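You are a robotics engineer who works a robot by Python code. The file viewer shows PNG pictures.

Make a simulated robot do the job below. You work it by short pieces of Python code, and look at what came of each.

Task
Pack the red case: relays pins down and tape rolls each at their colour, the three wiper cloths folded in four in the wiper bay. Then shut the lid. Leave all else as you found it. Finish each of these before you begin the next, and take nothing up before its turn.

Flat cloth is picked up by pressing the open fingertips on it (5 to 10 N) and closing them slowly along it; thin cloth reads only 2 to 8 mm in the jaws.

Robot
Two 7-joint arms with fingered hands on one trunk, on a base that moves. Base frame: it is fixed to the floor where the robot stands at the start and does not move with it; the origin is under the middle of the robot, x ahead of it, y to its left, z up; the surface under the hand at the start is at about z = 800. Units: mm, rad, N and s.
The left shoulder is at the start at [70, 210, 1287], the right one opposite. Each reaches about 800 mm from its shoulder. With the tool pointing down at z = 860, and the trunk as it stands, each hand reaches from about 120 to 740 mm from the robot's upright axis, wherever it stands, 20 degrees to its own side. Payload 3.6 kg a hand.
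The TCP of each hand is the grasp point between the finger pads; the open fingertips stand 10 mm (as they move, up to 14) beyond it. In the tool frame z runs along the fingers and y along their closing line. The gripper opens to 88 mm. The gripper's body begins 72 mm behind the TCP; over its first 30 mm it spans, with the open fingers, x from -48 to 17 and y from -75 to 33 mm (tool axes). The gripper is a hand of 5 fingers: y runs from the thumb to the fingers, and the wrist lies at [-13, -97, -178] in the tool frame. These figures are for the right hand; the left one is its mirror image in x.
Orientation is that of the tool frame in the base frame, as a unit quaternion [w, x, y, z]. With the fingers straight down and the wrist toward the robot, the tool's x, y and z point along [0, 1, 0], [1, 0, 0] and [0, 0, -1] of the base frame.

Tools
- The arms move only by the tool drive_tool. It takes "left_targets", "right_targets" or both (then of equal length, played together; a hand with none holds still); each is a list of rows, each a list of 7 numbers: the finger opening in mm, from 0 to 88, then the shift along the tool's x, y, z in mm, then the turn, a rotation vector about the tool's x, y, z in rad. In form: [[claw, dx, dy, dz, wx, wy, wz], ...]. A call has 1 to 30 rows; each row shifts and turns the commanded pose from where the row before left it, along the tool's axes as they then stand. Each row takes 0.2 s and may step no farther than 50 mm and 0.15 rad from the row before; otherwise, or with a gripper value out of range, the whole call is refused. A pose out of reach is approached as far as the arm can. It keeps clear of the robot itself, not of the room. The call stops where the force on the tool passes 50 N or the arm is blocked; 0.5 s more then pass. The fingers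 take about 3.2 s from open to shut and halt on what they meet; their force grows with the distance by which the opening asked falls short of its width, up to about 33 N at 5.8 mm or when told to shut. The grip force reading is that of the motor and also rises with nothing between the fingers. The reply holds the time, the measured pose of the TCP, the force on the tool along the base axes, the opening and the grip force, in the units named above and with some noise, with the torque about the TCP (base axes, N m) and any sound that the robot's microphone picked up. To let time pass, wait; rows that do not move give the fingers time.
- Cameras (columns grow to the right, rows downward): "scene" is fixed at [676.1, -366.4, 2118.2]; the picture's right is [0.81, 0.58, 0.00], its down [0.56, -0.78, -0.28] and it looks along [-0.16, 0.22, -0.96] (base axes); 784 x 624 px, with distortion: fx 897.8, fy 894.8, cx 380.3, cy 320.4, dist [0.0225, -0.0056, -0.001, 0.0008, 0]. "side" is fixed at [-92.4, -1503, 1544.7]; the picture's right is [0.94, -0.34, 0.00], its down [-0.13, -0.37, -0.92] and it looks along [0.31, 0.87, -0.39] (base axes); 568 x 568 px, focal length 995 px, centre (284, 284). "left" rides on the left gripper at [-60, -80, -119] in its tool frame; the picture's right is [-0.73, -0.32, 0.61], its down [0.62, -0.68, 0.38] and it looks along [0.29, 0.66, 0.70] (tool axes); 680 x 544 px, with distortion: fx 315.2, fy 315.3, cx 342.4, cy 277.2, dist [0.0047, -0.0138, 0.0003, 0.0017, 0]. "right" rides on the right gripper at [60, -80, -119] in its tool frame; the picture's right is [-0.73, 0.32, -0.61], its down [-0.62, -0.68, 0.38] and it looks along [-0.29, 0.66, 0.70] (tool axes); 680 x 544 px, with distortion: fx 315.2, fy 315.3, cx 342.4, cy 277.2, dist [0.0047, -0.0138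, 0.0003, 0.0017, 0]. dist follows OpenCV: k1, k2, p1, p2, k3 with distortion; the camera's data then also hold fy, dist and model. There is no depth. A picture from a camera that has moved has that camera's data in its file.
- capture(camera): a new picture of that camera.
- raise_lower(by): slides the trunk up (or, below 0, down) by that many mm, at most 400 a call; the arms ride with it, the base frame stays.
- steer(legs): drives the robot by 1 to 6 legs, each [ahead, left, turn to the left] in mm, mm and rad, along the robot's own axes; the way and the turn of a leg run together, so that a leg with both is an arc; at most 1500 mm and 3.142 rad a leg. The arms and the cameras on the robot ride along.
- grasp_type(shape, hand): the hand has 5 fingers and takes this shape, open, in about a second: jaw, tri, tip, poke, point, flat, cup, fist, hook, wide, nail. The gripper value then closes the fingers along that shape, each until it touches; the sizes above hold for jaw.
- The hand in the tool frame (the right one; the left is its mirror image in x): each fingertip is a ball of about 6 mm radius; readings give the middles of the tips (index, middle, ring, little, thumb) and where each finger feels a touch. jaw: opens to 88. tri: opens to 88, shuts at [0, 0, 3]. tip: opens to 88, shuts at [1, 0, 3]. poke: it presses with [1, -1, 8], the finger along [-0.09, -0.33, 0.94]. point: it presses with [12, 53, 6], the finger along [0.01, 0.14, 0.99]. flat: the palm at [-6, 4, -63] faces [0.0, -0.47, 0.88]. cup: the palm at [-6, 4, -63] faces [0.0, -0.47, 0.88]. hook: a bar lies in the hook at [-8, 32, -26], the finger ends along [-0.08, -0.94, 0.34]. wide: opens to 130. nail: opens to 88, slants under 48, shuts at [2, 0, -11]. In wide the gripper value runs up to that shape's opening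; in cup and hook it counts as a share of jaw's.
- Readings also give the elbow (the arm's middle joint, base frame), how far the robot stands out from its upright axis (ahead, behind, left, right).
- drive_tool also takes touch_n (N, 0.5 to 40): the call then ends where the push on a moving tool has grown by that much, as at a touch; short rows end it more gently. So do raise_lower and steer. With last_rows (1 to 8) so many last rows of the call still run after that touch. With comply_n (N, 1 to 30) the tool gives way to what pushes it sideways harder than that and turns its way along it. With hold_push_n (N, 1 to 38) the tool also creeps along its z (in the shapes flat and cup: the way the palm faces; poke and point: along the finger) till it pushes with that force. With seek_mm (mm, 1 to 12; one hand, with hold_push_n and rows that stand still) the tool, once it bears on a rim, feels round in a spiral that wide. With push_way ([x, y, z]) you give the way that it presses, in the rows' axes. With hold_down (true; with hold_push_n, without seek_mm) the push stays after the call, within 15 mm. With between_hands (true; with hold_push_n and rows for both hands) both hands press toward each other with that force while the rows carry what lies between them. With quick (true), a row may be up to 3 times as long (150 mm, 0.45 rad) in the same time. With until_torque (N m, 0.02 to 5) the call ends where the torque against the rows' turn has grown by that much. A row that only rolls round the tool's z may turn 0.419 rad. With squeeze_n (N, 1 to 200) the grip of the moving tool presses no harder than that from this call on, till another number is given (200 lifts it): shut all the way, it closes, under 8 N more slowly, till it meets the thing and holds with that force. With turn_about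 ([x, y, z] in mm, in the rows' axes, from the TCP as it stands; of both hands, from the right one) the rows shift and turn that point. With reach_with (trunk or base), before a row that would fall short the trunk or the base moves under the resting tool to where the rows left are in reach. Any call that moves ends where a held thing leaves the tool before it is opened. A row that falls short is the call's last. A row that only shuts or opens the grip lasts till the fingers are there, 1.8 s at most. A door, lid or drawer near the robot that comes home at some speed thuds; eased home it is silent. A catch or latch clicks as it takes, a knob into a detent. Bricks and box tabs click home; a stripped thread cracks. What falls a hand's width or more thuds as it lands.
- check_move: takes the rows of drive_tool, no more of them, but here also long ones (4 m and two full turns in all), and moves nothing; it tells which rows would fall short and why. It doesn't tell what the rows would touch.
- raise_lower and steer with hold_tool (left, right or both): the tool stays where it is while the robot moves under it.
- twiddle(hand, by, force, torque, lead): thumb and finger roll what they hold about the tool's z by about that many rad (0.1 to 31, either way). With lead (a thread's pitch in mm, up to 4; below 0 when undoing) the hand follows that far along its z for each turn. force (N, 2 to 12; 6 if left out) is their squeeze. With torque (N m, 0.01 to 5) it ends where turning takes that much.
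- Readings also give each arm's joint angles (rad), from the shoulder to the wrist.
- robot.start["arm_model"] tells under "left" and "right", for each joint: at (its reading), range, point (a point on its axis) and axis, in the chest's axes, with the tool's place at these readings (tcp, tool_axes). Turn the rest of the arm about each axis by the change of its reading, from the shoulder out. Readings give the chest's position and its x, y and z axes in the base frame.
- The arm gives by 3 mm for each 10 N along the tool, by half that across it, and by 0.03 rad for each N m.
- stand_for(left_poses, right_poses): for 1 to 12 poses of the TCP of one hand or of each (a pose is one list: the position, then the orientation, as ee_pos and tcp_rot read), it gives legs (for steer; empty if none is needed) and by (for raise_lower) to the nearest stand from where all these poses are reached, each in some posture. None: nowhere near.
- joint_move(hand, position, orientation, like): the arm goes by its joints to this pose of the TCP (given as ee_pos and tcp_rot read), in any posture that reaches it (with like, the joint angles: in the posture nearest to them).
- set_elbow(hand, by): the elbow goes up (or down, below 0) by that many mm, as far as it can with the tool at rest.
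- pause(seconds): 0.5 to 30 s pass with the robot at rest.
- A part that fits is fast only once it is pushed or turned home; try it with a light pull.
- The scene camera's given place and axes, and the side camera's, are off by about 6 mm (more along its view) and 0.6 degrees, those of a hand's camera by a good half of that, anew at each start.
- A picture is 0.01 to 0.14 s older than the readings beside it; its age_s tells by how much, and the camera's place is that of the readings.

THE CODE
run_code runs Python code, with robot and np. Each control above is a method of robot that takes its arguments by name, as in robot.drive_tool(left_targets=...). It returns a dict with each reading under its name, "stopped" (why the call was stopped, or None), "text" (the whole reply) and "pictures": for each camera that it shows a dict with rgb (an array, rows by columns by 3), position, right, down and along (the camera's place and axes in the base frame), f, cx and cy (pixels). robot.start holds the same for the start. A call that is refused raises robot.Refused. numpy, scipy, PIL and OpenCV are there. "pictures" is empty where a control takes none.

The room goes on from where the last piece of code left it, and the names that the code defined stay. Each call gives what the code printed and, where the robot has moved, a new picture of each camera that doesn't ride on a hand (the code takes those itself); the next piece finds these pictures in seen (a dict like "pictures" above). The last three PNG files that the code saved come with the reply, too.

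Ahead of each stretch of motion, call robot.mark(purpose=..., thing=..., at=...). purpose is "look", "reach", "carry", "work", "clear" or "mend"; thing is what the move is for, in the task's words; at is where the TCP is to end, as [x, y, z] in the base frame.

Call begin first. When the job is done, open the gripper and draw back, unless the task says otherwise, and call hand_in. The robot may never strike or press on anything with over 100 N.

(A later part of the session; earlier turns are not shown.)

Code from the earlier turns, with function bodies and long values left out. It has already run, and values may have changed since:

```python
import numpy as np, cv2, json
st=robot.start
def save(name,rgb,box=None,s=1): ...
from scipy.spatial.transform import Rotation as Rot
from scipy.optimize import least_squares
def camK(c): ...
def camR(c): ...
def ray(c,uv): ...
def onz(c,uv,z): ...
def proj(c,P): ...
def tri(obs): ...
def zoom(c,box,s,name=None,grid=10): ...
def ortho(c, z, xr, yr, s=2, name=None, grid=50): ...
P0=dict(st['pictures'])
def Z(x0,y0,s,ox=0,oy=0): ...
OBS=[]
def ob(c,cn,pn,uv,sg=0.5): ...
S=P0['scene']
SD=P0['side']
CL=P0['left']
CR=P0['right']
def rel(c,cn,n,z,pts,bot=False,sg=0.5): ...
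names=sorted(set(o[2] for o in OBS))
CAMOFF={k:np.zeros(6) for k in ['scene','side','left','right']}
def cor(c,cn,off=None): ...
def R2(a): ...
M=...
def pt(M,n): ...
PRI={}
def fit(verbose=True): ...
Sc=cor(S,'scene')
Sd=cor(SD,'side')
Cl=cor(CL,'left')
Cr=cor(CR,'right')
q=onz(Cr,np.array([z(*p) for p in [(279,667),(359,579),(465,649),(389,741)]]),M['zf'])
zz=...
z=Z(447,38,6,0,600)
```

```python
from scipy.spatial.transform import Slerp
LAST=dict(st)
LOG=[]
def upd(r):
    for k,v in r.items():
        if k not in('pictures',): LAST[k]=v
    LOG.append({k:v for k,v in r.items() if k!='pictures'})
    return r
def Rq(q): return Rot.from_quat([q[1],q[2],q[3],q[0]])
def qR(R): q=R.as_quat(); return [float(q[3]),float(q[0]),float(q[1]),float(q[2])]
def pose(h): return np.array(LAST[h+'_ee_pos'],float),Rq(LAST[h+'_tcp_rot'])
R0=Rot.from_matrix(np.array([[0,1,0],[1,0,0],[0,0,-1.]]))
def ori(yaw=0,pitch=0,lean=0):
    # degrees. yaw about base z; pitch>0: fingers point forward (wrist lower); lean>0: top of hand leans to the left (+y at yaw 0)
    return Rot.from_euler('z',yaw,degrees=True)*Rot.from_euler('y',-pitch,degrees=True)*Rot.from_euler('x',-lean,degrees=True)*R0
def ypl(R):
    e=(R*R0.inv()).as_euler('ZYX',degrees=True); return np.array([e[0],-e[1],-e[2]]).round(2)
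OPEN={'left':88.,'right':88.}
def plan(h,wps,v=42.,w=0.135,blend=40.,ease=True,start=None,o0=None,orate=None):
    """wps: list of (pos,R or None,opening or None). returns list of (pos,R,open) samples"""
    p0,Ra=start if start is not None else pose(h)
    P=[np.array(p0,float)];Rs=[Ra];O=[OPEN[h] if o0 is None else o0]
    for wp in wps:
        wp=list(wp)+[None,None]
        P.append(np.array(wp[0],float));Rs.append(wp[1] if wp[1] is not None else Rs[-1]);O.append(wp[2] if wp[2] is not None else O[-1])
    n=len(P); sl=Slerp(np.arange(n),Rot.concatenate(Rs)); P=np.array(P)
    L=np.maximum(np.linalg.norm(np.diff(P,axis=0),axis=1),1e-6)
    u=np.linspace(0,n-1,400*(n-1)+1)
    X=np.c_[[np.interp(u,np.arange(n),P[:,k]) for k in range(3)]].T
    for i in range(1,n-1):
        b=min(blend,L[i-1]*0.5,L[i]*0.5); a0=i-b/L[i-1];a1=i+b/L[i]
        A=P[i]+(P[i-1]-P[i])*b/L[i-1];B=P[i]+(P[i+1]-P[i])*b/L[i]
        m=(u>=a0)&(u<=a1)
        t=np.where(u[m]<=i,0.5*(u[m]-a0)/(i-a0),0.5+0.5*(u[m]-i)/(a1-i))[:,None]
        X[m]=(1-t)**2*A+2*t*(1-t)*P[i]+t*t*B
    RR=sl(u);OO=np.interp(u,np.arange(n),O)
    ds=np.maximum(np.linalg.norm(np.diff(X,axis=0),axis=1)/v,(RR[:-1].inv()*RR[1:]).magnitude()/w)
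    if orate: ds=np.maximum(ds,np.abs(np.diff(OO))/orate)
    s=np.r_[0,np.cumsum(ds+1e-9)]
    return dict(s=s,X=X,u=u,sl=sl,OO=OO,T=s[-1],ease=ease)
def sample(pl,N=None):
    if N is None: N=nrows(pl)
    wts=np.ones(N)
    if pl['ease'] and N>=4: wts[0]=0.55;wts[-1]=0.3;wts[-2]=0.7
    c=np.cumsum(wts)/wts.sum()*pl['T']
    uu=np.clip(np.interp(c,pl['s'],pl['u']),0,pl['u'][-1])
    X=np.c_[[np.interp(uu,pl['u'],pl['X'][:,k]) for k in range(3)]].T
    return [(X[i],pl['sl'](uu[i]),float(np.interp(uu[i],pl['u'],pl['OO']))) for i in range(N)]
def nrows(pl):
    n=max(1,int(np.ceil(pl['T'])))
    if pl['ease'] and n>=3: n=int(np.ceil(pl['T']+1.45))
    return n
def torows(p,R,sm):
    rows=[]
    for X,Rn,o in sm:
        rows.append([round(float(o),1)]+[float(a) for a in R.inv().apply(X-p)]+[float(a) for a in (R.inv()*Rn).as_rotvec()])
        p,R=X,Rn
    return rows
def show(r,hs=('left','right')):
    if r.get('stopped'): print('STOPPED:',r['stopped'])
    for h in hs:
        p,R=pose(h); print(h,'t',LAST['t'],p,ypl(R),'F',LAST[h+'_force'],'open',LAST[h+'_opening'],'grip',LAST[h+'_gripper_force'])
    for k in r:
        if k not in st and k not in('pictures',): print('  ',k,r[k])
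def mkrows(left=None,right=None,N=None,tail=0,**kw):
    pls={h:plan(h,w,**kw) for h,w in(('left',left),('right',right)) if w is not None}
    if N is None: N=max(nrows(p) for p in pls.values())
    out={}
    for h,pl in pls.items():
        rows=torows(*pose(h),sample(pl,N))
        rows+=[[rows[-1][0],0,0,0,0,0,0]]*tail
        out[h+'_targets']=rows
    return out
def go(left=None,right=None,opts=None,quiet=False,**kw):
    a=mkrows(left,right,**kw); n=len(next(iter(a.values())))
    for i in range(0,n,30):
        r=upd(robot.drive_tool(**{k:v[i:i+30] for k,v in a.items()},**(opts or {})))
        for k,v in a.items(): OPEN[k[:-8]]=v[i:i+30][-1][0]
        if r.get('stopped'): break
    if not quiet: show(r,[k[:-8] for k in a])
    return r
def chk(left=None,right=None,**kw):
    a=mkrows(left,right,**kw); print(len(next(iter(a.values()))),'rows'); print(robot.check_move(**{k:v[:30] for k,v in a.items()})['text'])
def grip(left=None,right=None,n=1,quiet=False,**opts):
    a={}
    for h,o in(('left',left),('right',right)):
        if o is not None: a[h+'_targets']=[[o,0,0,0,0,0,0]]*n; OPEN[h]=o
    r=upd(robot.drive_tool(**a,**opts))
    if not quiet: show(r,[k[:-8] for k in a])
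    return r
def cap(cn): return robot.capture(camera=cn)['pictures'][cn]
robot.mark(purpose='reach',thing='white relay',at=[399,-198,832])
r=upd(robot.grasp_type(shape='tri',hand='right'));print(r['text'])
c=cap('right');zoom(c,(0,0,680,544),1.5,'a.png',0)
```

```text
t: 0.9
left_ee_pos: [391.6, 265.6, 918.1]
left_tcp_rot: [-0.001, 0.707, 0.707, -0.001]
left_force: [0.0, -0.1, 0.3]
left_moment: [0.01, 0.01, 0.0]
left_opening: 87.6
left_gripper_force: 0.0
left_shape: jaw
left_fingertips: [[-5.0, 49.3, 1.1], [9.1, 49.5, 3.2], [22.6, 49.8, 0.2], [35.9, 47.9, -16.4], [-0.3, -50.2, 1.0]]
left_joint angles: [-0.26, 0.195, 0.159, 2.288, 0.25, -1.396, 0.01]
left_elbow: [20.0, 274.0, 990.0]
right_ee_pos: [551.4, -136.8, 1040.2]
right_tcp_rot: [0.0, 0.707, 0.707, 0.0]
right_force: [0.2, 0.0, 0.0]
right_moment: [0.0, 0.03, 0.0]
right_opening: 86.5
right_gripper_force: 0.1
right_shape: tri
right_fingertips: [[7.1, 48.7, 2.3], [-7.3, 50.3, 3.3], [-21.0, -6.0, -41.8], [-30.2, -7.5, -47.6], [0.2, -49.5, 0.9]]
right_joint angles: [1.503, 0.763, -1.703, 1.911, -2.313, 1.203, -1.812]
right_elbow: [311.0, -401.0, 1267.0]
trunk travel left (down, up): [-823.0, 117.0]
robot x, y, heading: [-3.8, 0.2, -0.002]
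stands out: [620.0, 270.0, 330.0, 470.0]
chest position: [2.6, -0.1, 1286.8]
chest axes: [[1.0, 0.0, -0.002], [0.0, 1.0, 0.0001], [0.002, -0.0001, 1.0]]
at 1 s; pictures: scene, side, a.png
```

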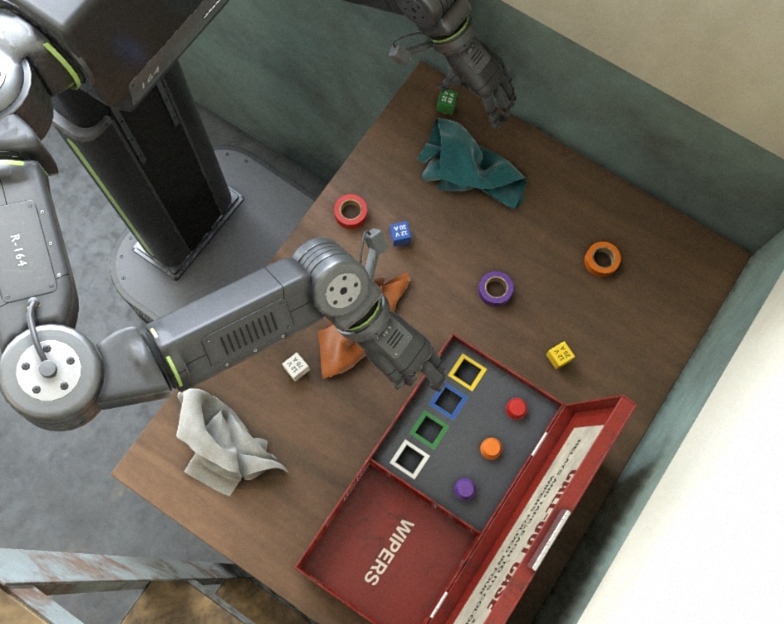

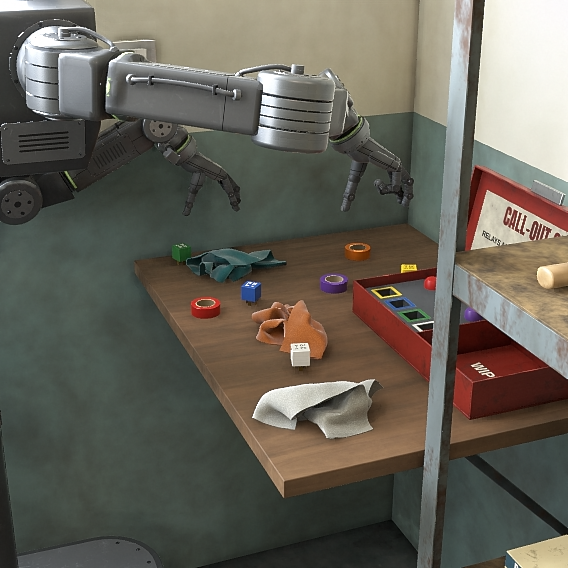

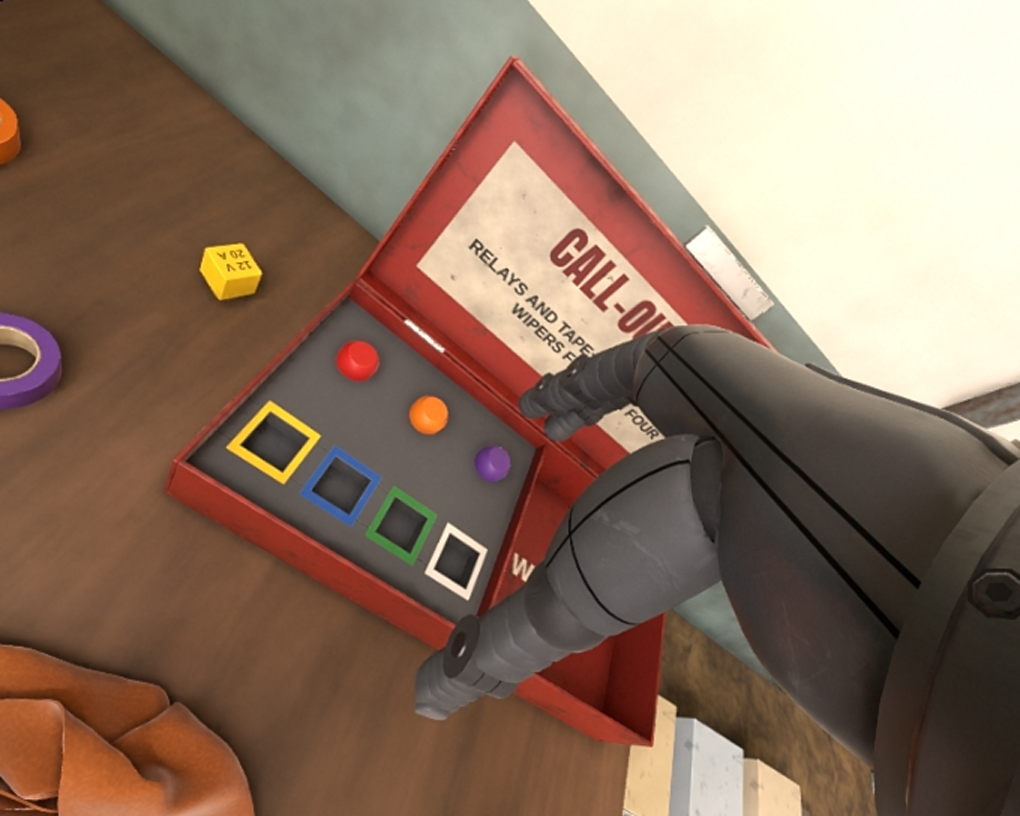

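```python
def chkposes(h,wps):
    p,R=pose(h); rows=torows(p,R,[(np.array(a,float),b,60) for a,b in wps])
    print(robot.check_move(**{h+'_targets':rows})['text'])
FA=np.degrees(M['fa'])
chkposes('right',[([399,-198,880],ori(-14)),([399,-198,833],ori(-14)),([399,-198,900],ori(-14)),([615,-214,920],ori(FA)),([615,-214,860],ori(FA))])
print('--L')
chkposes('left',[([331,294,880],ori(19,0,-12)),([331,294,833],ori(19,0,-12)),([331,294,900],ori(19,0,-12)),([613,-163,920],ori(FA,0,-12)),([613,-163,860],ori(FA,0,-12))])
print('--L2')
chkposes('left',[([402,64,880],ori(-42)),([402,64,833],ori(-42)),([402,64,900],ori(-42)),([612,-112,920],ori(FA)),([612,-112,860],ori(FA))])
print('--L3')
chkposes('left',[([707,44,880],ori(-23)),([707,44,833],ori(-23)),([707,44,900],ori(-23)),([610,-62,920],ori(FA)),([610,-62,860],ori(FA))])
print('--R green')
chkposes('right',[([331,294,900],ori(19,0,-12)),([331,294,833],ori(19,0,-12)),([331,294,900],ori(19,0,-12)),([613,-163,920],ori(FA,0,-12)),([613,-163,860],ori(FA,0,-12))])
print('--R pegs')
chkposes('right',[([697,-66,900],ori(15)),([697,-66,860],ori(15)),([700,-134,860],ori(10)),([702,-203,860],ori(0))])
print('--L tape')
chkposes('left',[([677,216,880],ori(0)),([677,216,815],ori(0)),([700,-134,900],ori(-30)),([700,-134,860],ori(-30))])
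```

```text
right hand would fall short: row 2 (row 2: joint 3, 5 at its end (1 is at the shoulder); short by 36.0 mm and 0.017 rad; another posture of the arm reaches the last pose; with reach_with the robot looks for a place from which the rows are in reach)
right fingertips at the last pose, as now bent (base frame): [[663.0, -206.0, 859.0], [665.0, -219.0, 858.0], [609.0, -235.0, 902.0], [607.0, -245.0, 907.0], [565.0, -215.0, 859.0]]
--L
left hand would fall short: row 4, 5 (row 4: the arm would meet the robot's body; short by 412.0 mm and 0.244 rad; no clear posture reaches the last pose from here; it does with the base 71.0 mm ahead and -71.0 to the left; with reach_with the robot looks for a place from which the rows are in reach)
left fingertips at the last pose, as now bent (base frame): [[662.0, -166.0, 858.0], [662.0, -152.0, 860.0], [662.0, -139.0, 866.0], [660.0, -130.0, 884.0], [563.0, -164.0, 860.0]]
--L2
left hand would fall short: row 4, 5 (row 4: the arm would meet the robot's body; short by 21.0 mm and 0.052 rad; the last pose is in reach with the trunk moved by -200.0 mm; with reach_with the robot looks for a place from which the rows are in reach)
left fingertips at the last pose, as now bent (base frame): [[661.0, -116.0, 859.0], [661.0, -102.0, 858.0], [661.0, -88.0, 861.0], [658.0, -75.0, 877.0], [562.0, -114.0, 860.0]]
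--L3
left hand would fall short: row 1, 2, 3 (row 1: the arm is stretched; short by 8.0 mm and 0.0 rad; another posture of the arm reaches the last pose; with reach_with the robot looks for a place from which the rows are in reach)
left fingertips at the last pose, as now bent (base frame): [[659.0, -66.0, 859.0], [659.0, -52.0, 858.0], [659.0, -38.0, 861.0], [656.0, -25.0, 877.0], [560.0, -64.0, 860.0]]
--R green
right hand would fall short: row 1, 2, 3, 4 (row 1: the arm would meet the other arm; short by 93.0 mm and 0.07 rad; another posture of the arm reaches the last pose; with reach_with the robot looks for a place from which the rows are in reach)
right fingertips at the last pose, as now bent (base frame): [[661.0, -154.0, 860.0], [663.0, -168.0, 856.0], [607.0, -192.0, 897.0], [606.0, -203.0, 900.0], [563.0, -164.0, 859.0]]
--R pegs
every row is in reach
right fingertips at the last pose, as now bent (base frame): [[750.0, -196.0, 859.0], [751.0, -210.0, 858.0], [695.0, -224.0, 903.0], [693.0, -234.0, 908.0], [651.0, -203.0, 860.0]]
--L tape
left hand would fall short: row 3, 4 (row 3: the arm is stretched; short by 165.0 mm and 0.227 rad; no clear posture reaches the last pose from here; it does with the base 100.0 mm ahead and 0.0 to the left and the trunk moved by -150.0; with reach_with the robot looks for a place from which the rows are in reach)
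left fingertips at the last pose, as now bent (base frame): [[740.0, -163.0, 859.0], [747.0, -151.0, 858.0], [754.0, -139.0, 861.0], [759.0, -127.0, 877.0], [656.0, -109.0, 860.0]]
at 1 s; pictures: scene, side
```

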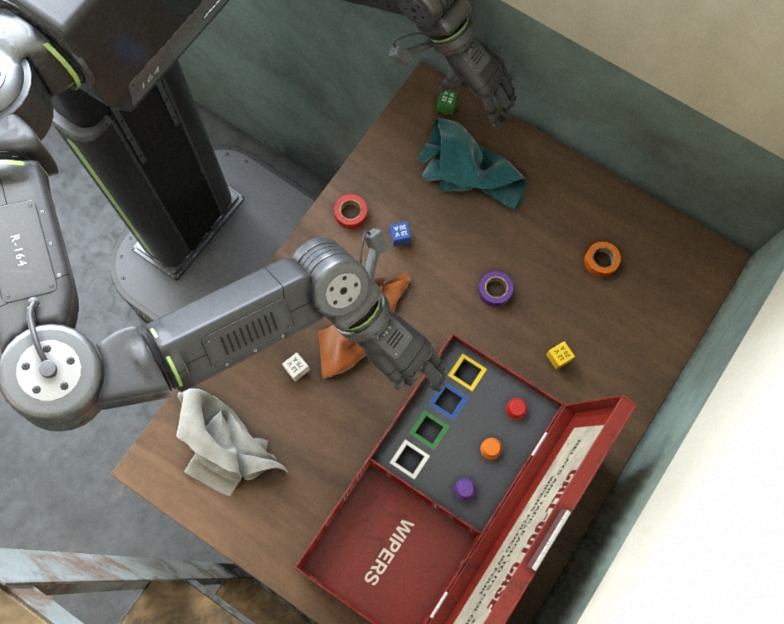

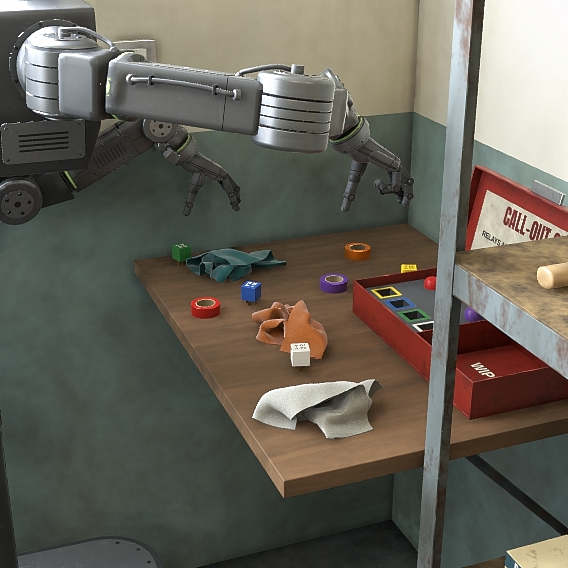

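```python
AM=st['arm_model']
def fk(h,q,full=False):
    m=AM[h]; R=np.eye(3);t=np.zeros(3); pts=[];axs=[]
    for i in range(7):
        a=np.array(m['axis'][i]);a=a/np.linalg.norm(a);p=np.array(m['point'][i])
        pts.append(R@p+t);axs.append(R@a)
        th=q[i]-m['at'][i];K=np.array([[0,-a[2],a[1]],[a[2],0,-a[0]],[-a[1],a[0],0]])
        Ri=np.eye(3)+np.sin(th)*K+(1-np.cos(th))*K@K
        t=R@(p-Ri@p)+t;R=R@Ri
    P=R@np.array(m['tcp'])+t; T=R@np.array(m['tool_axes']).T
    return (P,T,np.array(pts),np.array(axs)) if full else (P,T)
def chest(): return np.array(LAST['chest position']),np.array(LAST['chest axes']).T
def ik(h,p,R,q0,ch=None,it=60,pref=None):
    c,A=ch if ch is not None else chest()
    pt_=A.T@(np.array(p,float)-c);Rt=A.T@R.as_matrix()
    rg=np.array(AM[h]['range']);q=np.array(q0,float)
    mid=rg.mean(1);half=(rg[:,1]-rg[:,0])/2
    for k in range(it):
        P,T,pts,axs=fk(h,q,True)
        e=np.r_[(pt_-P)/200,Rot.from_matrix(Rt@T.T).as_rotvec()]
        J=np.vstack([np.cross(axs,P-pts).T/200,axs.T])
        Jp=J.T@np.linalg.inv(J@J.T+1e-3*np.eye(6))
        g=-((q-mid)/half)**5*0.3 if pref is None else (pref-q)*0.3
        dq=Jp@e+(np.eye(7)-Jp@J)@g*(k<it-8)
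        n=np.abs(dq).max()
        if n>0.3:dq*=0.3/n
        q=np.clip(q+dq,rg[:,0],rg[:,1])
    P,T,pts,axs=fk(h,q,True)
    return q,np.linalg.norm(pt_-P)+200*Rot.from_matrix(Rt@T.T).magnitude(),(A@pts.T).T+c
QN=np.array([0.3,0.4,0,1.7,0,-1.1,0])
def rep(h,poses,ch=None,q0=QN):
    for p,R in poses:
        q,e,pts=ik(h,p,R,q0,ch)
        print(h,np.round(p),ypl(R),'err',round(e,1),q.round(2),'elbow',pts[3].round(0),'wrist',pts[5].round(0))
RP=[([399,-198,833],ori(-14)),([615,-214,860],ori(FA)),([402,64,833],ori(48)),([612,-112,860],ori(FA)),([707,44,833],ori(-23)),([707,44,833],ori(67)),([331,294,833],ori(19,0,-12)),([314,54,815],ori(40)),([570,80,815],ori(30)),([677,216,815],ori(35)),([697,-66,860],ori(20)),([702,-203,860],ori(0))]
LP=[([331,294,833],ori(19,0,-12)),([613,-163,860],ori(FA,0,-12)),([613,-163,860],ori(FA-90,0,0)),([402,64,833],ori(-42)),([612,-112,860],ori(FA)),([707,44,833],ori(-23)),([610,-62,860],ori(FA)),([677,216,815],ori(0)),([700,-134,860],ori(-30)),([314,54,815],ori(-40)),([697,-66,860],ori(-25))]
for ch in [(np.array([2.6,0,1287]),np.eye(3)),(np.array([80,0,1200]),np.eye(3))]:
    print(ch[0]);rep('right',RP,ch);rep('left',LP,ch)
print(robot.stand_for(left_poses=[list(map(float,p))+qR(R) for p,R in [LP[0],LP[1]]])['text'])
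```

```text
[   2.6    0.  1287. ]
right [ 399 -198  833] [-14.  -0.  -0.] err 0.0 [-0.26  0.18 -0.2   2.05 -0.2  -1.19  0.54] elbow [  20. -260.  987.] wrist [ 302. -187. 1011.]
right [ 615 -214  860] [ 1.73 -0.   -0.  ] err 0.0 [ 0.54  0.41 -0.56  1.29  0.36 -0.99  0.4 ] elbow [ 240. -319. 1054.] wrist [ 519. -230. 1038.]
right [402  64 833] [48. -0. -0.] err 0.0 [ 0.43  0.29 -1.13  1.71  0.31 -1.01  0.34] elbow [ 207. -274. 1019.] wrist [ 347.  -16. 1011.]
right [ 612 -112  860] [ 1.73 -0.   -0.  ] err 0.0 [ 0.61  0.26 -0.74  1.26  0.22 -1.06  0.63] elbow [ 261. -272. 1054.] wrist [ 516. -128. 1038.]
right [707  44 833] [-23.  -0.  -0.] err 83.7 [ 1.03 -0.38 -0.15  0.11 -0.7  -0.85  1.21] elbow [ 328.  -92. 1168.] wrist [ 563.   18. 1032.]
right [707  44 833] [67. -0. -0.] err 128.1 [ 1.04 -0.27 -0.77  0.08  1.16 -0.79 -1.19] elbow [ 331. -109. 1158.] wrist [ 573.  -35. 1012.]
right [331 294 833] [ 19.  -0. -12.] err 0.0 [ 0.46 -0.39 -1.43  1.07 -0.13 -1.08  1.29] elbow [ 196.  -68. 1045.] wrist [ 255.  216. 1004.]
right [314  54 815] [40. -0. -0.] err 0.0 [-0.03  0.23 -0.94  1.91 -0.07 -1.08  0.3 ] elbow [  79. -257.  983.] wrist [248. -18. 993.]
right [570  80 815] [30. -0. -0.] err 0.0 [ 0.78 -0.02 -1.17  0.9   0.43 -0.75  0.47] elbow [ 293. -176. 1078.] wrist [492.  21. 993.]
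right [677 216 815] [35. -0. -0.] err 191.9 [ 0.89 -0.33 -0.62  0.33  0.06 -0.63  0.16] elbow [ 306.  -94. 1126.] wrist [ 539.   36. 1008.]
right [697 -66 860] [20. -0. -0.] err 3.6 [ 1.09 -0.13 -0.68  0.12  0.73 -0.55 -0.22] elbow [ 348. -152. 1168.] wrist [ 607. -110. 1038.]
right [ 702 -203  860] [ 0. -0. -0.] err 0.0 [ 0.89  0.14 -0.47  0.57  0.34 -0.75  0.18] elbow [ 324. -239. 1115.] wrist [ 605. -216. 1038.]
left [331 294 833] [ 19.  -0. -12.] err 0.0 [-0.48  0.12  0.03  2.17 -0.3  -1.15  0.37] elbow [ -45.  247. 1004.] wrist [ 247.  239. 1010.]
left [ 613 -163  860] [  1.73   0.   -12.  ] err 192.6 [ 0.88 -0.38 -0.63  0.39 -0.46 -1.11  0.97] elbow [ 300.   81. 1128.] wrist [ 530.  -68. 1026.]
left [ 613 -163  860] [-88.27  -0.    -0.  ] err 98.6 [ 0.96 -0.3  -0.87  0.35  1.11 -0.99 -1.18] elbow [ 316.   99. 1140.] wrist [ 553.  -36. 1033.]
left [402  64 833] [-42.  -0.  -0.] err 0.0 [ 0.22  0.58 -0.87  1.91  0.41 -0.96  0.22] elbow [ 147.  359. 1029.] wrist [ 338.  138. 1011.]
left [ 612 -112  860] [ 1.73 -0.   -0.  ] err 0.0 [ 0.99 -0.38 -1.24  0.38  0.27 -0.87  1.11] elbow [ 305.   72. 1145.] wrist [ 515. -102. 1038.]
left [707  44 833] [-23.  -0.  -0.] err 50.7 [ 1.05 -0.19 -1.03  0.03  1.04 -0.46 -0.25] elbow [ 335.  126. 1154.] wrist [ 582.   86. 1002.]
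left [610 -62 860] [ 1.73 -0.   -0.  ] err 0.0 [ 0.9  -0.11 -1.21  0.81  0.23 -1.04  1.11] elbow [ 314.  150. 1109.] wrist [ 513.  -52. 1038.]
left [677 216 815] [ 0. -0. -0.] err 0.0 [ 0.79  0.16 -0.44  0.58  0.33 -0.68  0.17] elbow [ 305.  246. 1092.] wrist [580. 229. 993.]
left [ 700 -134  860] [-30.  -0.  -0.] err 80.8 [ 1.04 -0.4  -0.77  0.16  0.37 -0.55  0.12] elbow [ 317.   72. 1167.] wrist [ 552.  -53. 1044.]
left [314  54 815] [-40.  -0.  -0.] err 0.0 [-0.13  0.52 -0.77  2.08  0.14 -0.97  0.22] elbow [  56.  346. 1011.] wrist [248. 126. 993.]
left [697 -66 860] [-25.  -0.  -0.] err 49.1 [ 1.07 -0.33 -0.82  0.12  0.51 -0.54  0.08] elbow [ 327.   89. 1169.] wrist [ 570.  -10. 1039.]
[  80    0 1200]
right [ 399 -198  833] [-14.  -0.  -0.] err 0.0 [-0.5   0.   -0.1   2.5  -0.24 -1.38  0.29] elbow [  25. -208.  917.] wrist [ 302. -187. 1011.]
right [ 615 -214  860] [ 1.73 -0.   -0.  ] err 0.0 [ 0.82  0.9  -1.13  1.85  0.58 -1.11  0.97] elbow [ 311. -434. 1065.] wrist [ 519. -230. 1038.]
right [402  64 833] [48. -0. -0.] err 0.0 [ 0.71  0.42 -1.48  2.15  0.3  -1.28  0.81] elbow [ 341. -308.  981.] wrist [ 347.  -16. 1011.]
right [ 612 -112  860] [ 1.73 -0.   -0.  ] err 0.0 [ 0.77  0.61 -1.08  1.83  0.41 -1.34  1.03] elbow [ 344. -364. 1020.] wrist [ 516. -128. 1038.]
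right [707  44 833] [-23.  -0.  -0.] err 0.0 [ 1.02 -0.16 -1.18  0.78  0.23 -1.32  1.37] elbow [ 408. -134. 1055.] wrist [ 613.   70. 1011.]
right [707  44 833] [67. -0. -0.] err 0.0 [ 1.09 -0.01 -1.11  0.6   1.39 -0.92 -0.8 ] elbow [ 426. -180. 1072.] wrist [ 681.  -50. 1011.]
right [331 294 833] [ 19.  -0. -12.] err 33.7 [ 0.03 -0.4  -1.24  1.48 -0.51 -1.35  0.95] elbow [164. -65. 929.] wrist [256. 207. 987.]
right [314  54 815] [40. -0. -0.] err 0.0 [-0.44  0.04 -0.84  2.29 -0.3  -1.29 -0.02] elbow [  35. -202.  914.] wrist [248. -18. 993.]
right [570  80 815] [30. -0. -0.] err 0.0 [ 0.84  0.22 -1.34  1.57  0.41 -1.13  0.83] elbow [ 381. -250. 1003.] wrist [492.  21. 993.]
right [677 216 815] [35. -0. -0.] err 159.9 [ 1.1  -0.4  -1.27  0.13  0.82 -0.62  0.22] elbow [ 394.  -65. 1086.] wrist [632.  59. 969.]
right [697 -66 860] [20. -0. -0.] err 0.0 [ 0.99  0.42 -1.19  1.37  0.7  -1.02  0.59] elbow [ 397. -311. 1051.] wrist [ 610. -111. 1038.]
right [ 702 -203  860] [ 0. -0. -0.] err 0.0 [ 0.86  0.63 -0.99  1.45  0.59 -1.1   0.74] elbow [ 357. -371. 1042.] wrist [ 605. -216. 1038.]
left [331 294 833] [ 19.  -0. -12.] err 52.6 [-0.75  0.02  0.13  2.51 -0.24 -1.27  0.21] elbow [-41. 220. 957.] wrist [249. 242. 985.]
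left [ 613 -163  860] [  1.73   0.   -12.  ] err 3.3 [ 1.19 -0.37 -1.64  0.84  0.58 -1.41  1.33] elbow [ 402.   72. 1097.] wrist [ 517. -191. 1037.]
left [ 613 -163  860] [-88.27  -0.    -0.  ] err 0.0 [ 1.15 -0.12 -1.36  0.8   1.54 -0.96 -0.8 ] elbow [ 425.  145. 1083.] wrist [ 623.  -66. 1038.]
left [402  64 833] [-42.  -0.  -0.] err 0.0 [ 0.43  0.83 -1.19  2.37  0.32 -1.16  0.66] elbow [252. 418. 998.] wrist [ 338.  138. 1011.]
left [ 612 -112  860] [ 1.73 -0.   -0.  ] err 33.2 [ 0.84 -0.09 -1.15  1.32  0.13 -1.41  1.16] elbow [ 381.  156. 1007.] wrist [ 514. -102. 1038.]
left [707  44 833] [-23.  -0.  -0.] err 0.0 [ 0.92  0.3  -1.08  1.21  0.65 -0.97  0.43] elbow [ 395.  276. 1028.] wrist [ 623.   93. 1011.]
left [610 -62 860] [ 1.73 -0.   -0.  ] err 28.3 [ 0.45 -0.24 -0.62  1.5  -0.32 -1.41  0.65] elbow [297. 122. 946.] wrist [ 513.  -52. 1038.]
left [677 216 815] [ 0. -0. -0.] err 0.0 [ 0.61  0.58 -0.74  1.48  0.45 -1.09  0.62] elbow [320. 362. 994.] wrist [580. 229. 993.]
left [ 700 -134  860] [-30.  -0.  -0.] err 0.0 [ 1.14 -0.16 -1.33  0.75  0.77 -0.87  0.49] elbow [ 422.  133. 1083.] wrist [ 622.  -75. 1038.]
left [314  54 815] [-40.  -0.  -0.] err 0.0 [-0.28  0.61 -0.83  2.5  -0.03 -1.23  0.33] elbow [ 93. 369. 942.] wrist [248. 126. 993.]
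left [697 -66 860] [-25.  -0.  -0.] err 0.0 [ 1.09  0.08 -1.3   1.08  0.68 -0.98  0.63] elbow [ 424.  207. 1064.] wrist [ 615.  -14. 1038.]
legs: [[150.0, -150.0, 0.0]]
by: 0.0
at 1 s; pictures: scene, side
```

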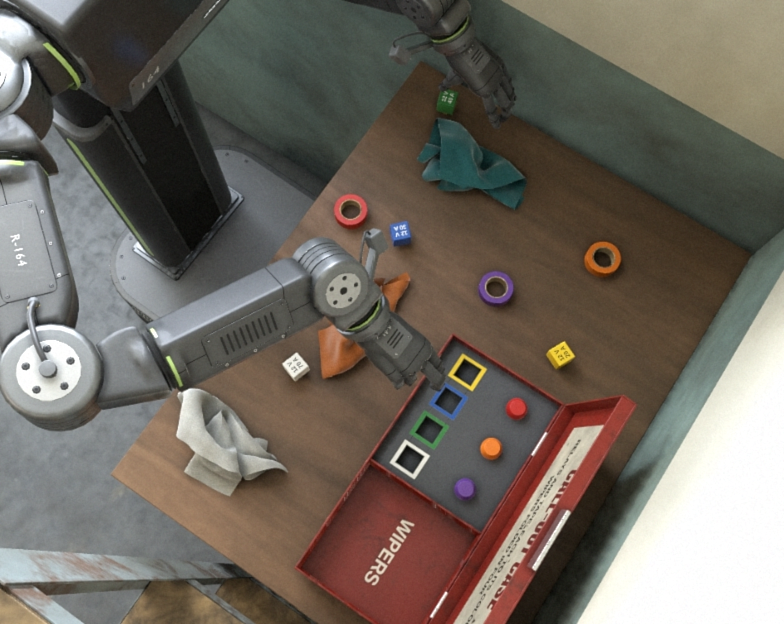

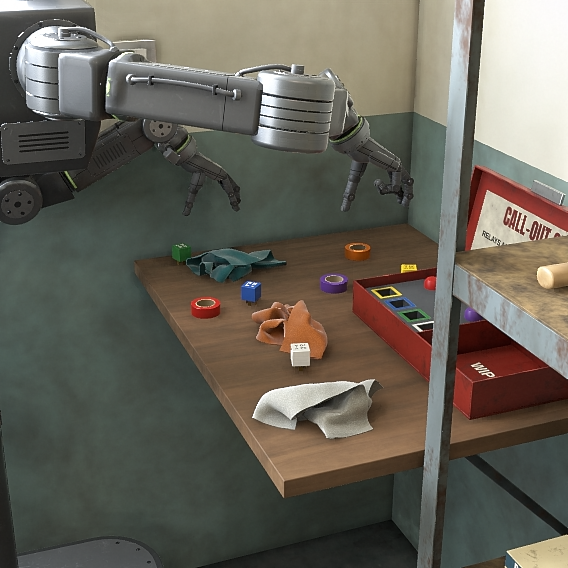

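```python
Sc=cor(S,'scene');Sd=cor(SD,'side')
def vplane(c,uv):
    d=ray(c,np.array(uv,float))[0][:2];d/=np.linalg.norm(d);return np.array(c['position'][:2]),d
for a,b in [((452,140),(0,550)),((452,140),(0,580)),((475,140),(0,580)),((475,140),(0,550))]:
    o1,d1=vplane(Sd,a);o2,d2=vplane(Sc,b)
    t=np.linalg.solve(np.c_[d1,-d2],o2-o1);p=o1+t[0]*d1;print(p)
for uv in [(455,265),(455,295),(568,240),(568,355)]:
    d=ray(Sd,np.array(uv,float))[0]; t=np.linalg.norm(p-Sd['position'][:2])/np.linalg.norm(d[:2]); print(uv,Sd['position']+t*d)
zoom(S,(0,430,400,624),3.5,'a.png',20)
zoom(S,(0,0,420,450),3,'b.png',20)
zoom(SD,(0,0,568,568),2,'c.png',20)
```

```text
[ 479.46691967 -489.13261331]
[ 458.80147801 -525.81803815]
[ 511.31729759 -487.58884622]
[ 528.34649478 -458.91465756]
(455, 265) [ 516.87327366 -452.18575812 1060.76173473]
(455, 295) [ 519.26556717 -453.57487046 1018.58859416]
(568, 240) [ 630.79391763 -527.01801391 1107.26947515]
(568, 355) [ 644.38380642 -537.23101649  949.25494608]
at 1 s; pictures: a.png, b.png, c.png
```

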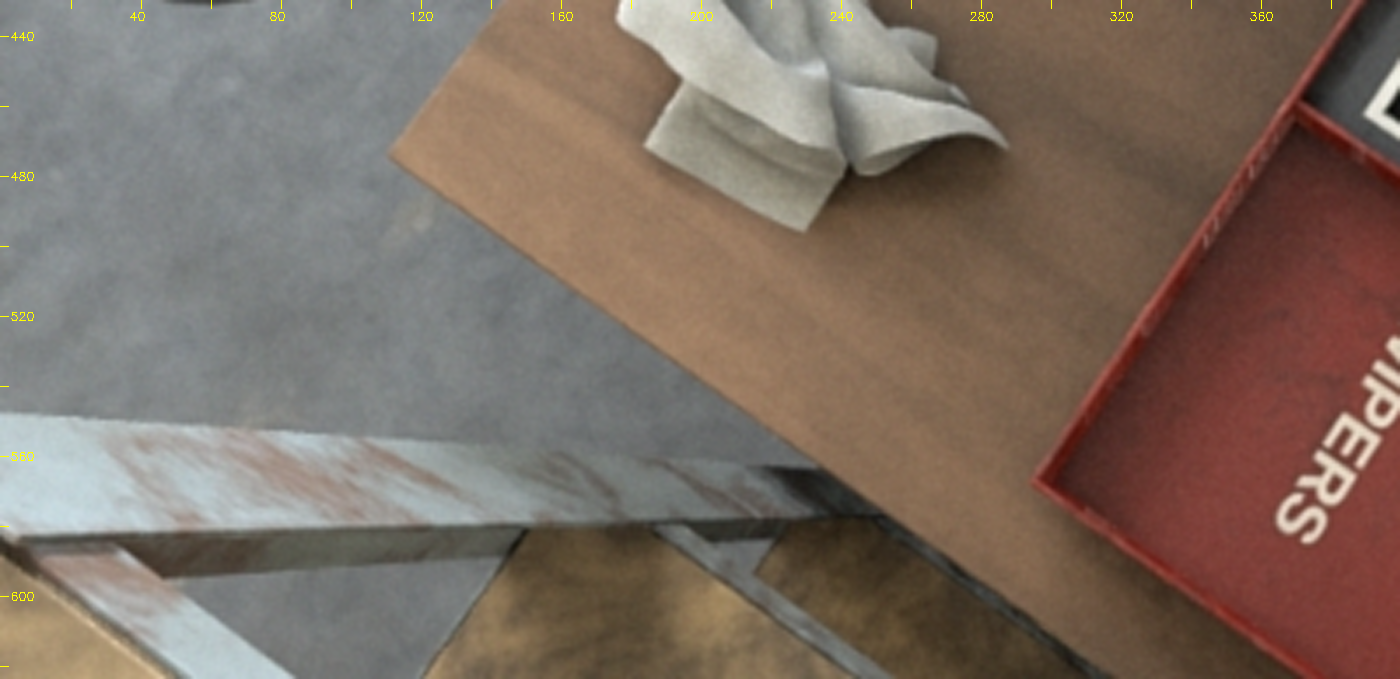

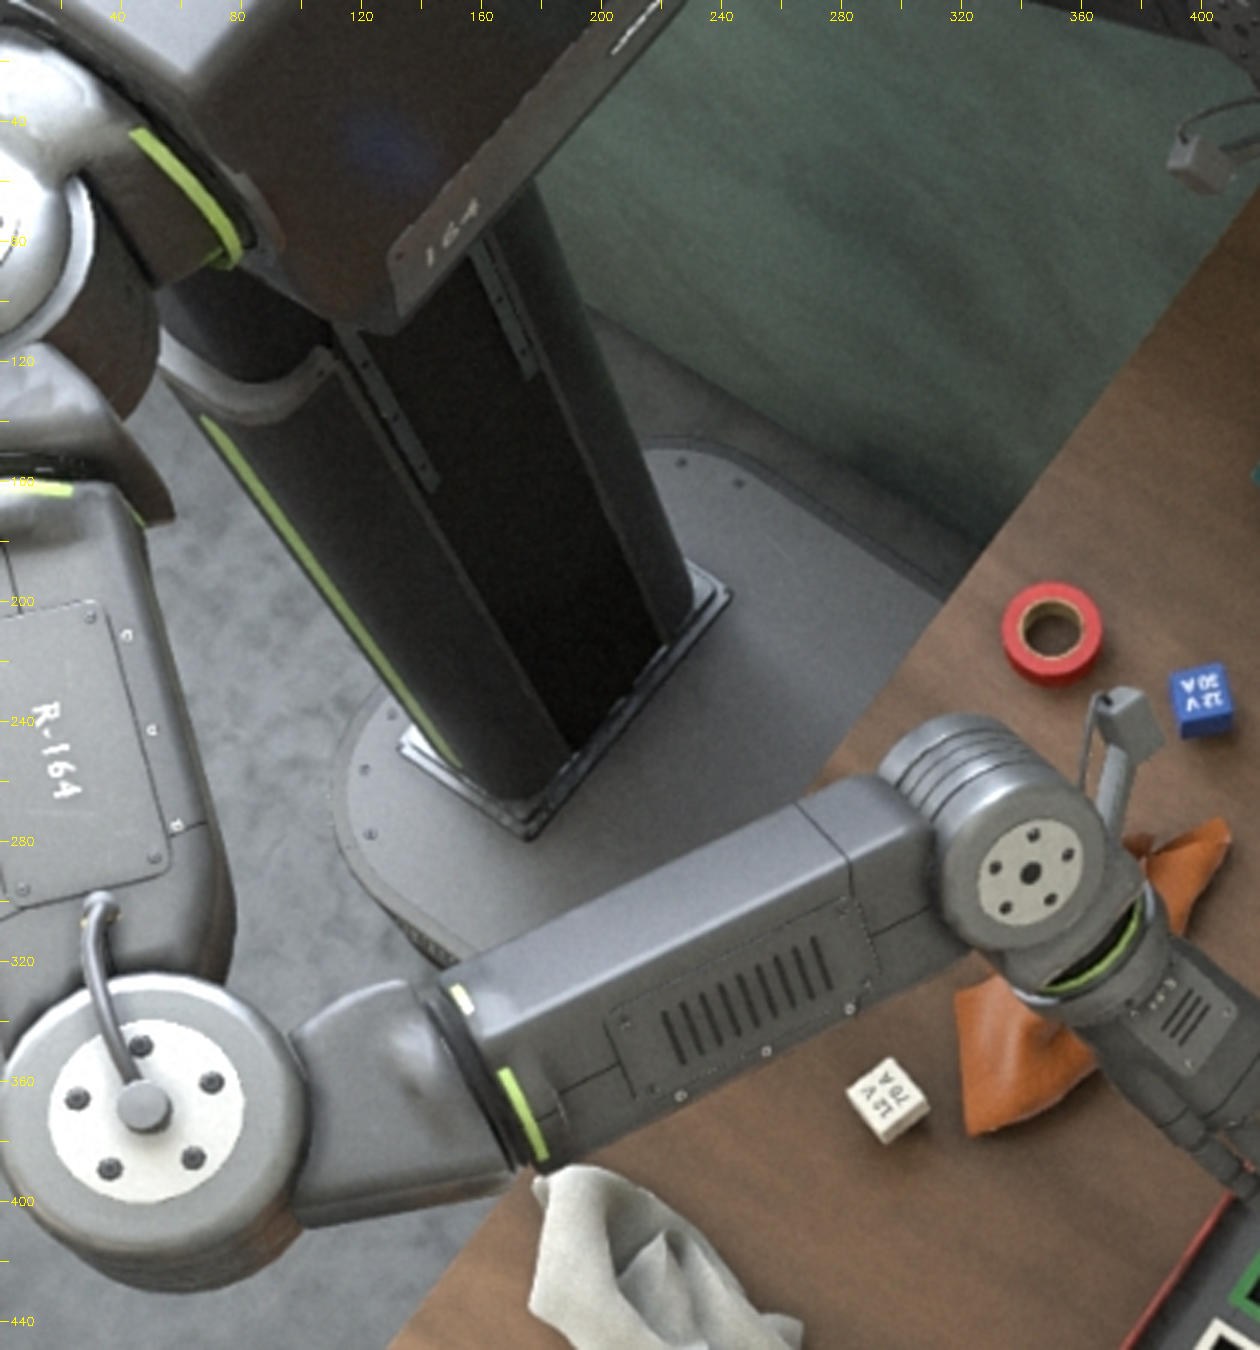

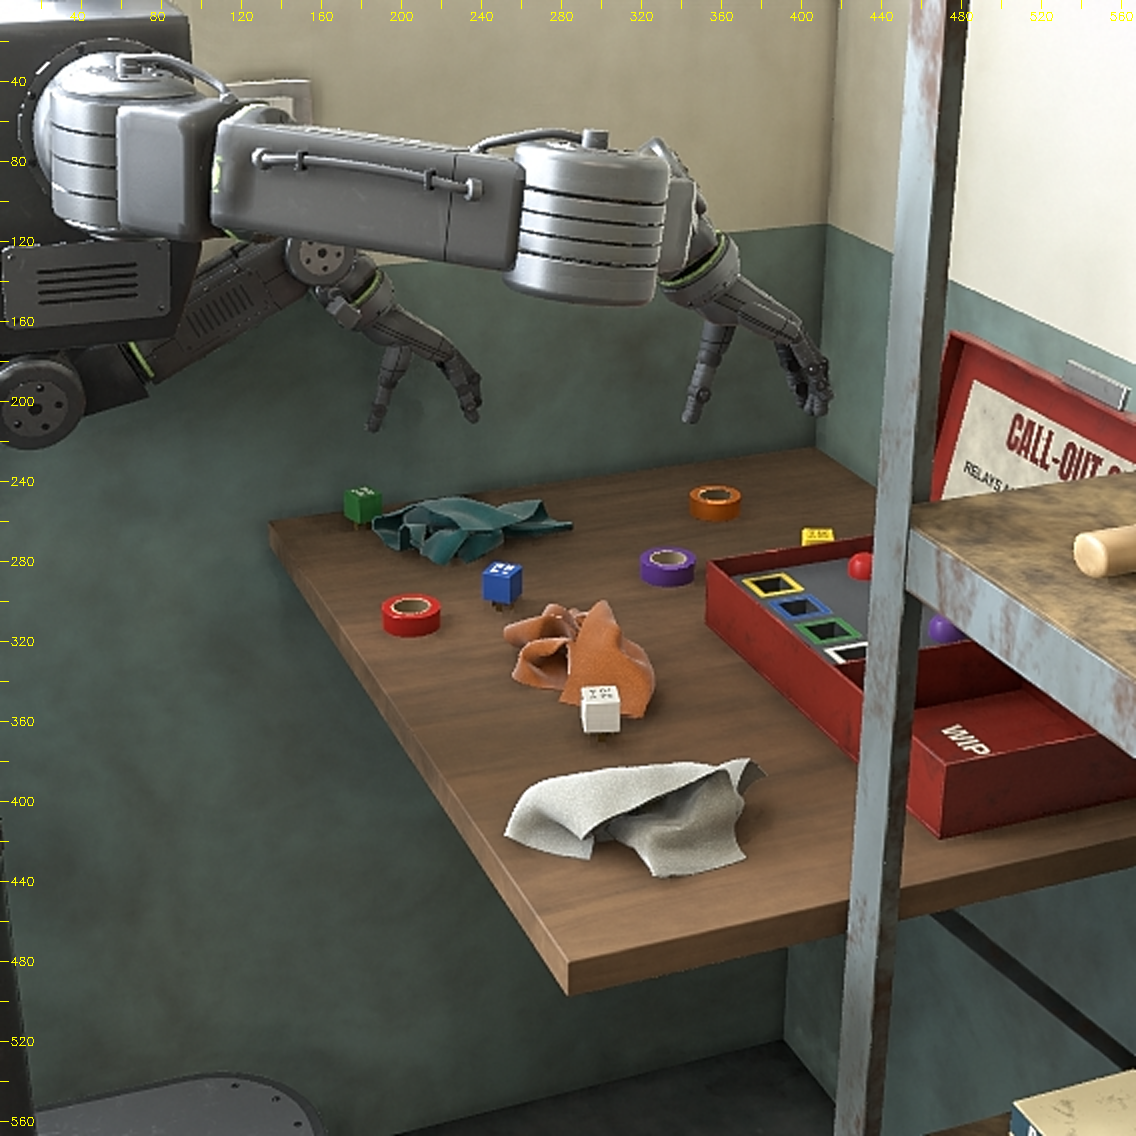

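```python
pw=np.array([M['Rw_x'],M['Rw_y']]); aw=np.degrees(M['Rw_a'])
tgt=np.r_[pw,920.]; Rw=ori(aw)
q,e,pts=ik('right',tgt,Rw,QN); print(q.round(2),e,pts[3])
robot.mark(purpose='reach',thing='white relay',at=[float(pw[0]),float(pw[1]),833.])
r=upd(robot.joint_move(hand='right',position=[float(a) for a in tgt],orientation=qR(Rw),like=[float(a) for a in q]))
show(r,['right']);print(LAST['right_joint angles'],LAST['right_elbow'],LAST['chest position'])
C1=cap('right');im=zoom(C1,(0,0,680,544),2,'a.png',20)
c=cor(C1,'right');print([proj(c,pt(M,f'RwT{i}')).round(1) for i in range(4)])
```

```text
[-0.22 -0.08 -0.05  2.29 -0.24 -1.41  0.2 ] 12.025436838754533 [  32.88329402 -183.09280475  982.23463189]
right t 5.2 [ 398.8 -197.9  919.9] [-14.29   0.07  -0.09] F [0.3, 0.3, -0.1] open 86.5 grip 0.0
[1.045, 1.011, -1.756, 2.295, 0.269, -1.41, 1.789] [229.0, -455.0, 1189.0] [2.0, -0.4, 1287.7]
[array([261.4, 337.7]), array([240. , 373.1]), array([274.6, 395.7]), array([292.5, 359.6])]
at 5 s; pictures: scene, side, a.png
```

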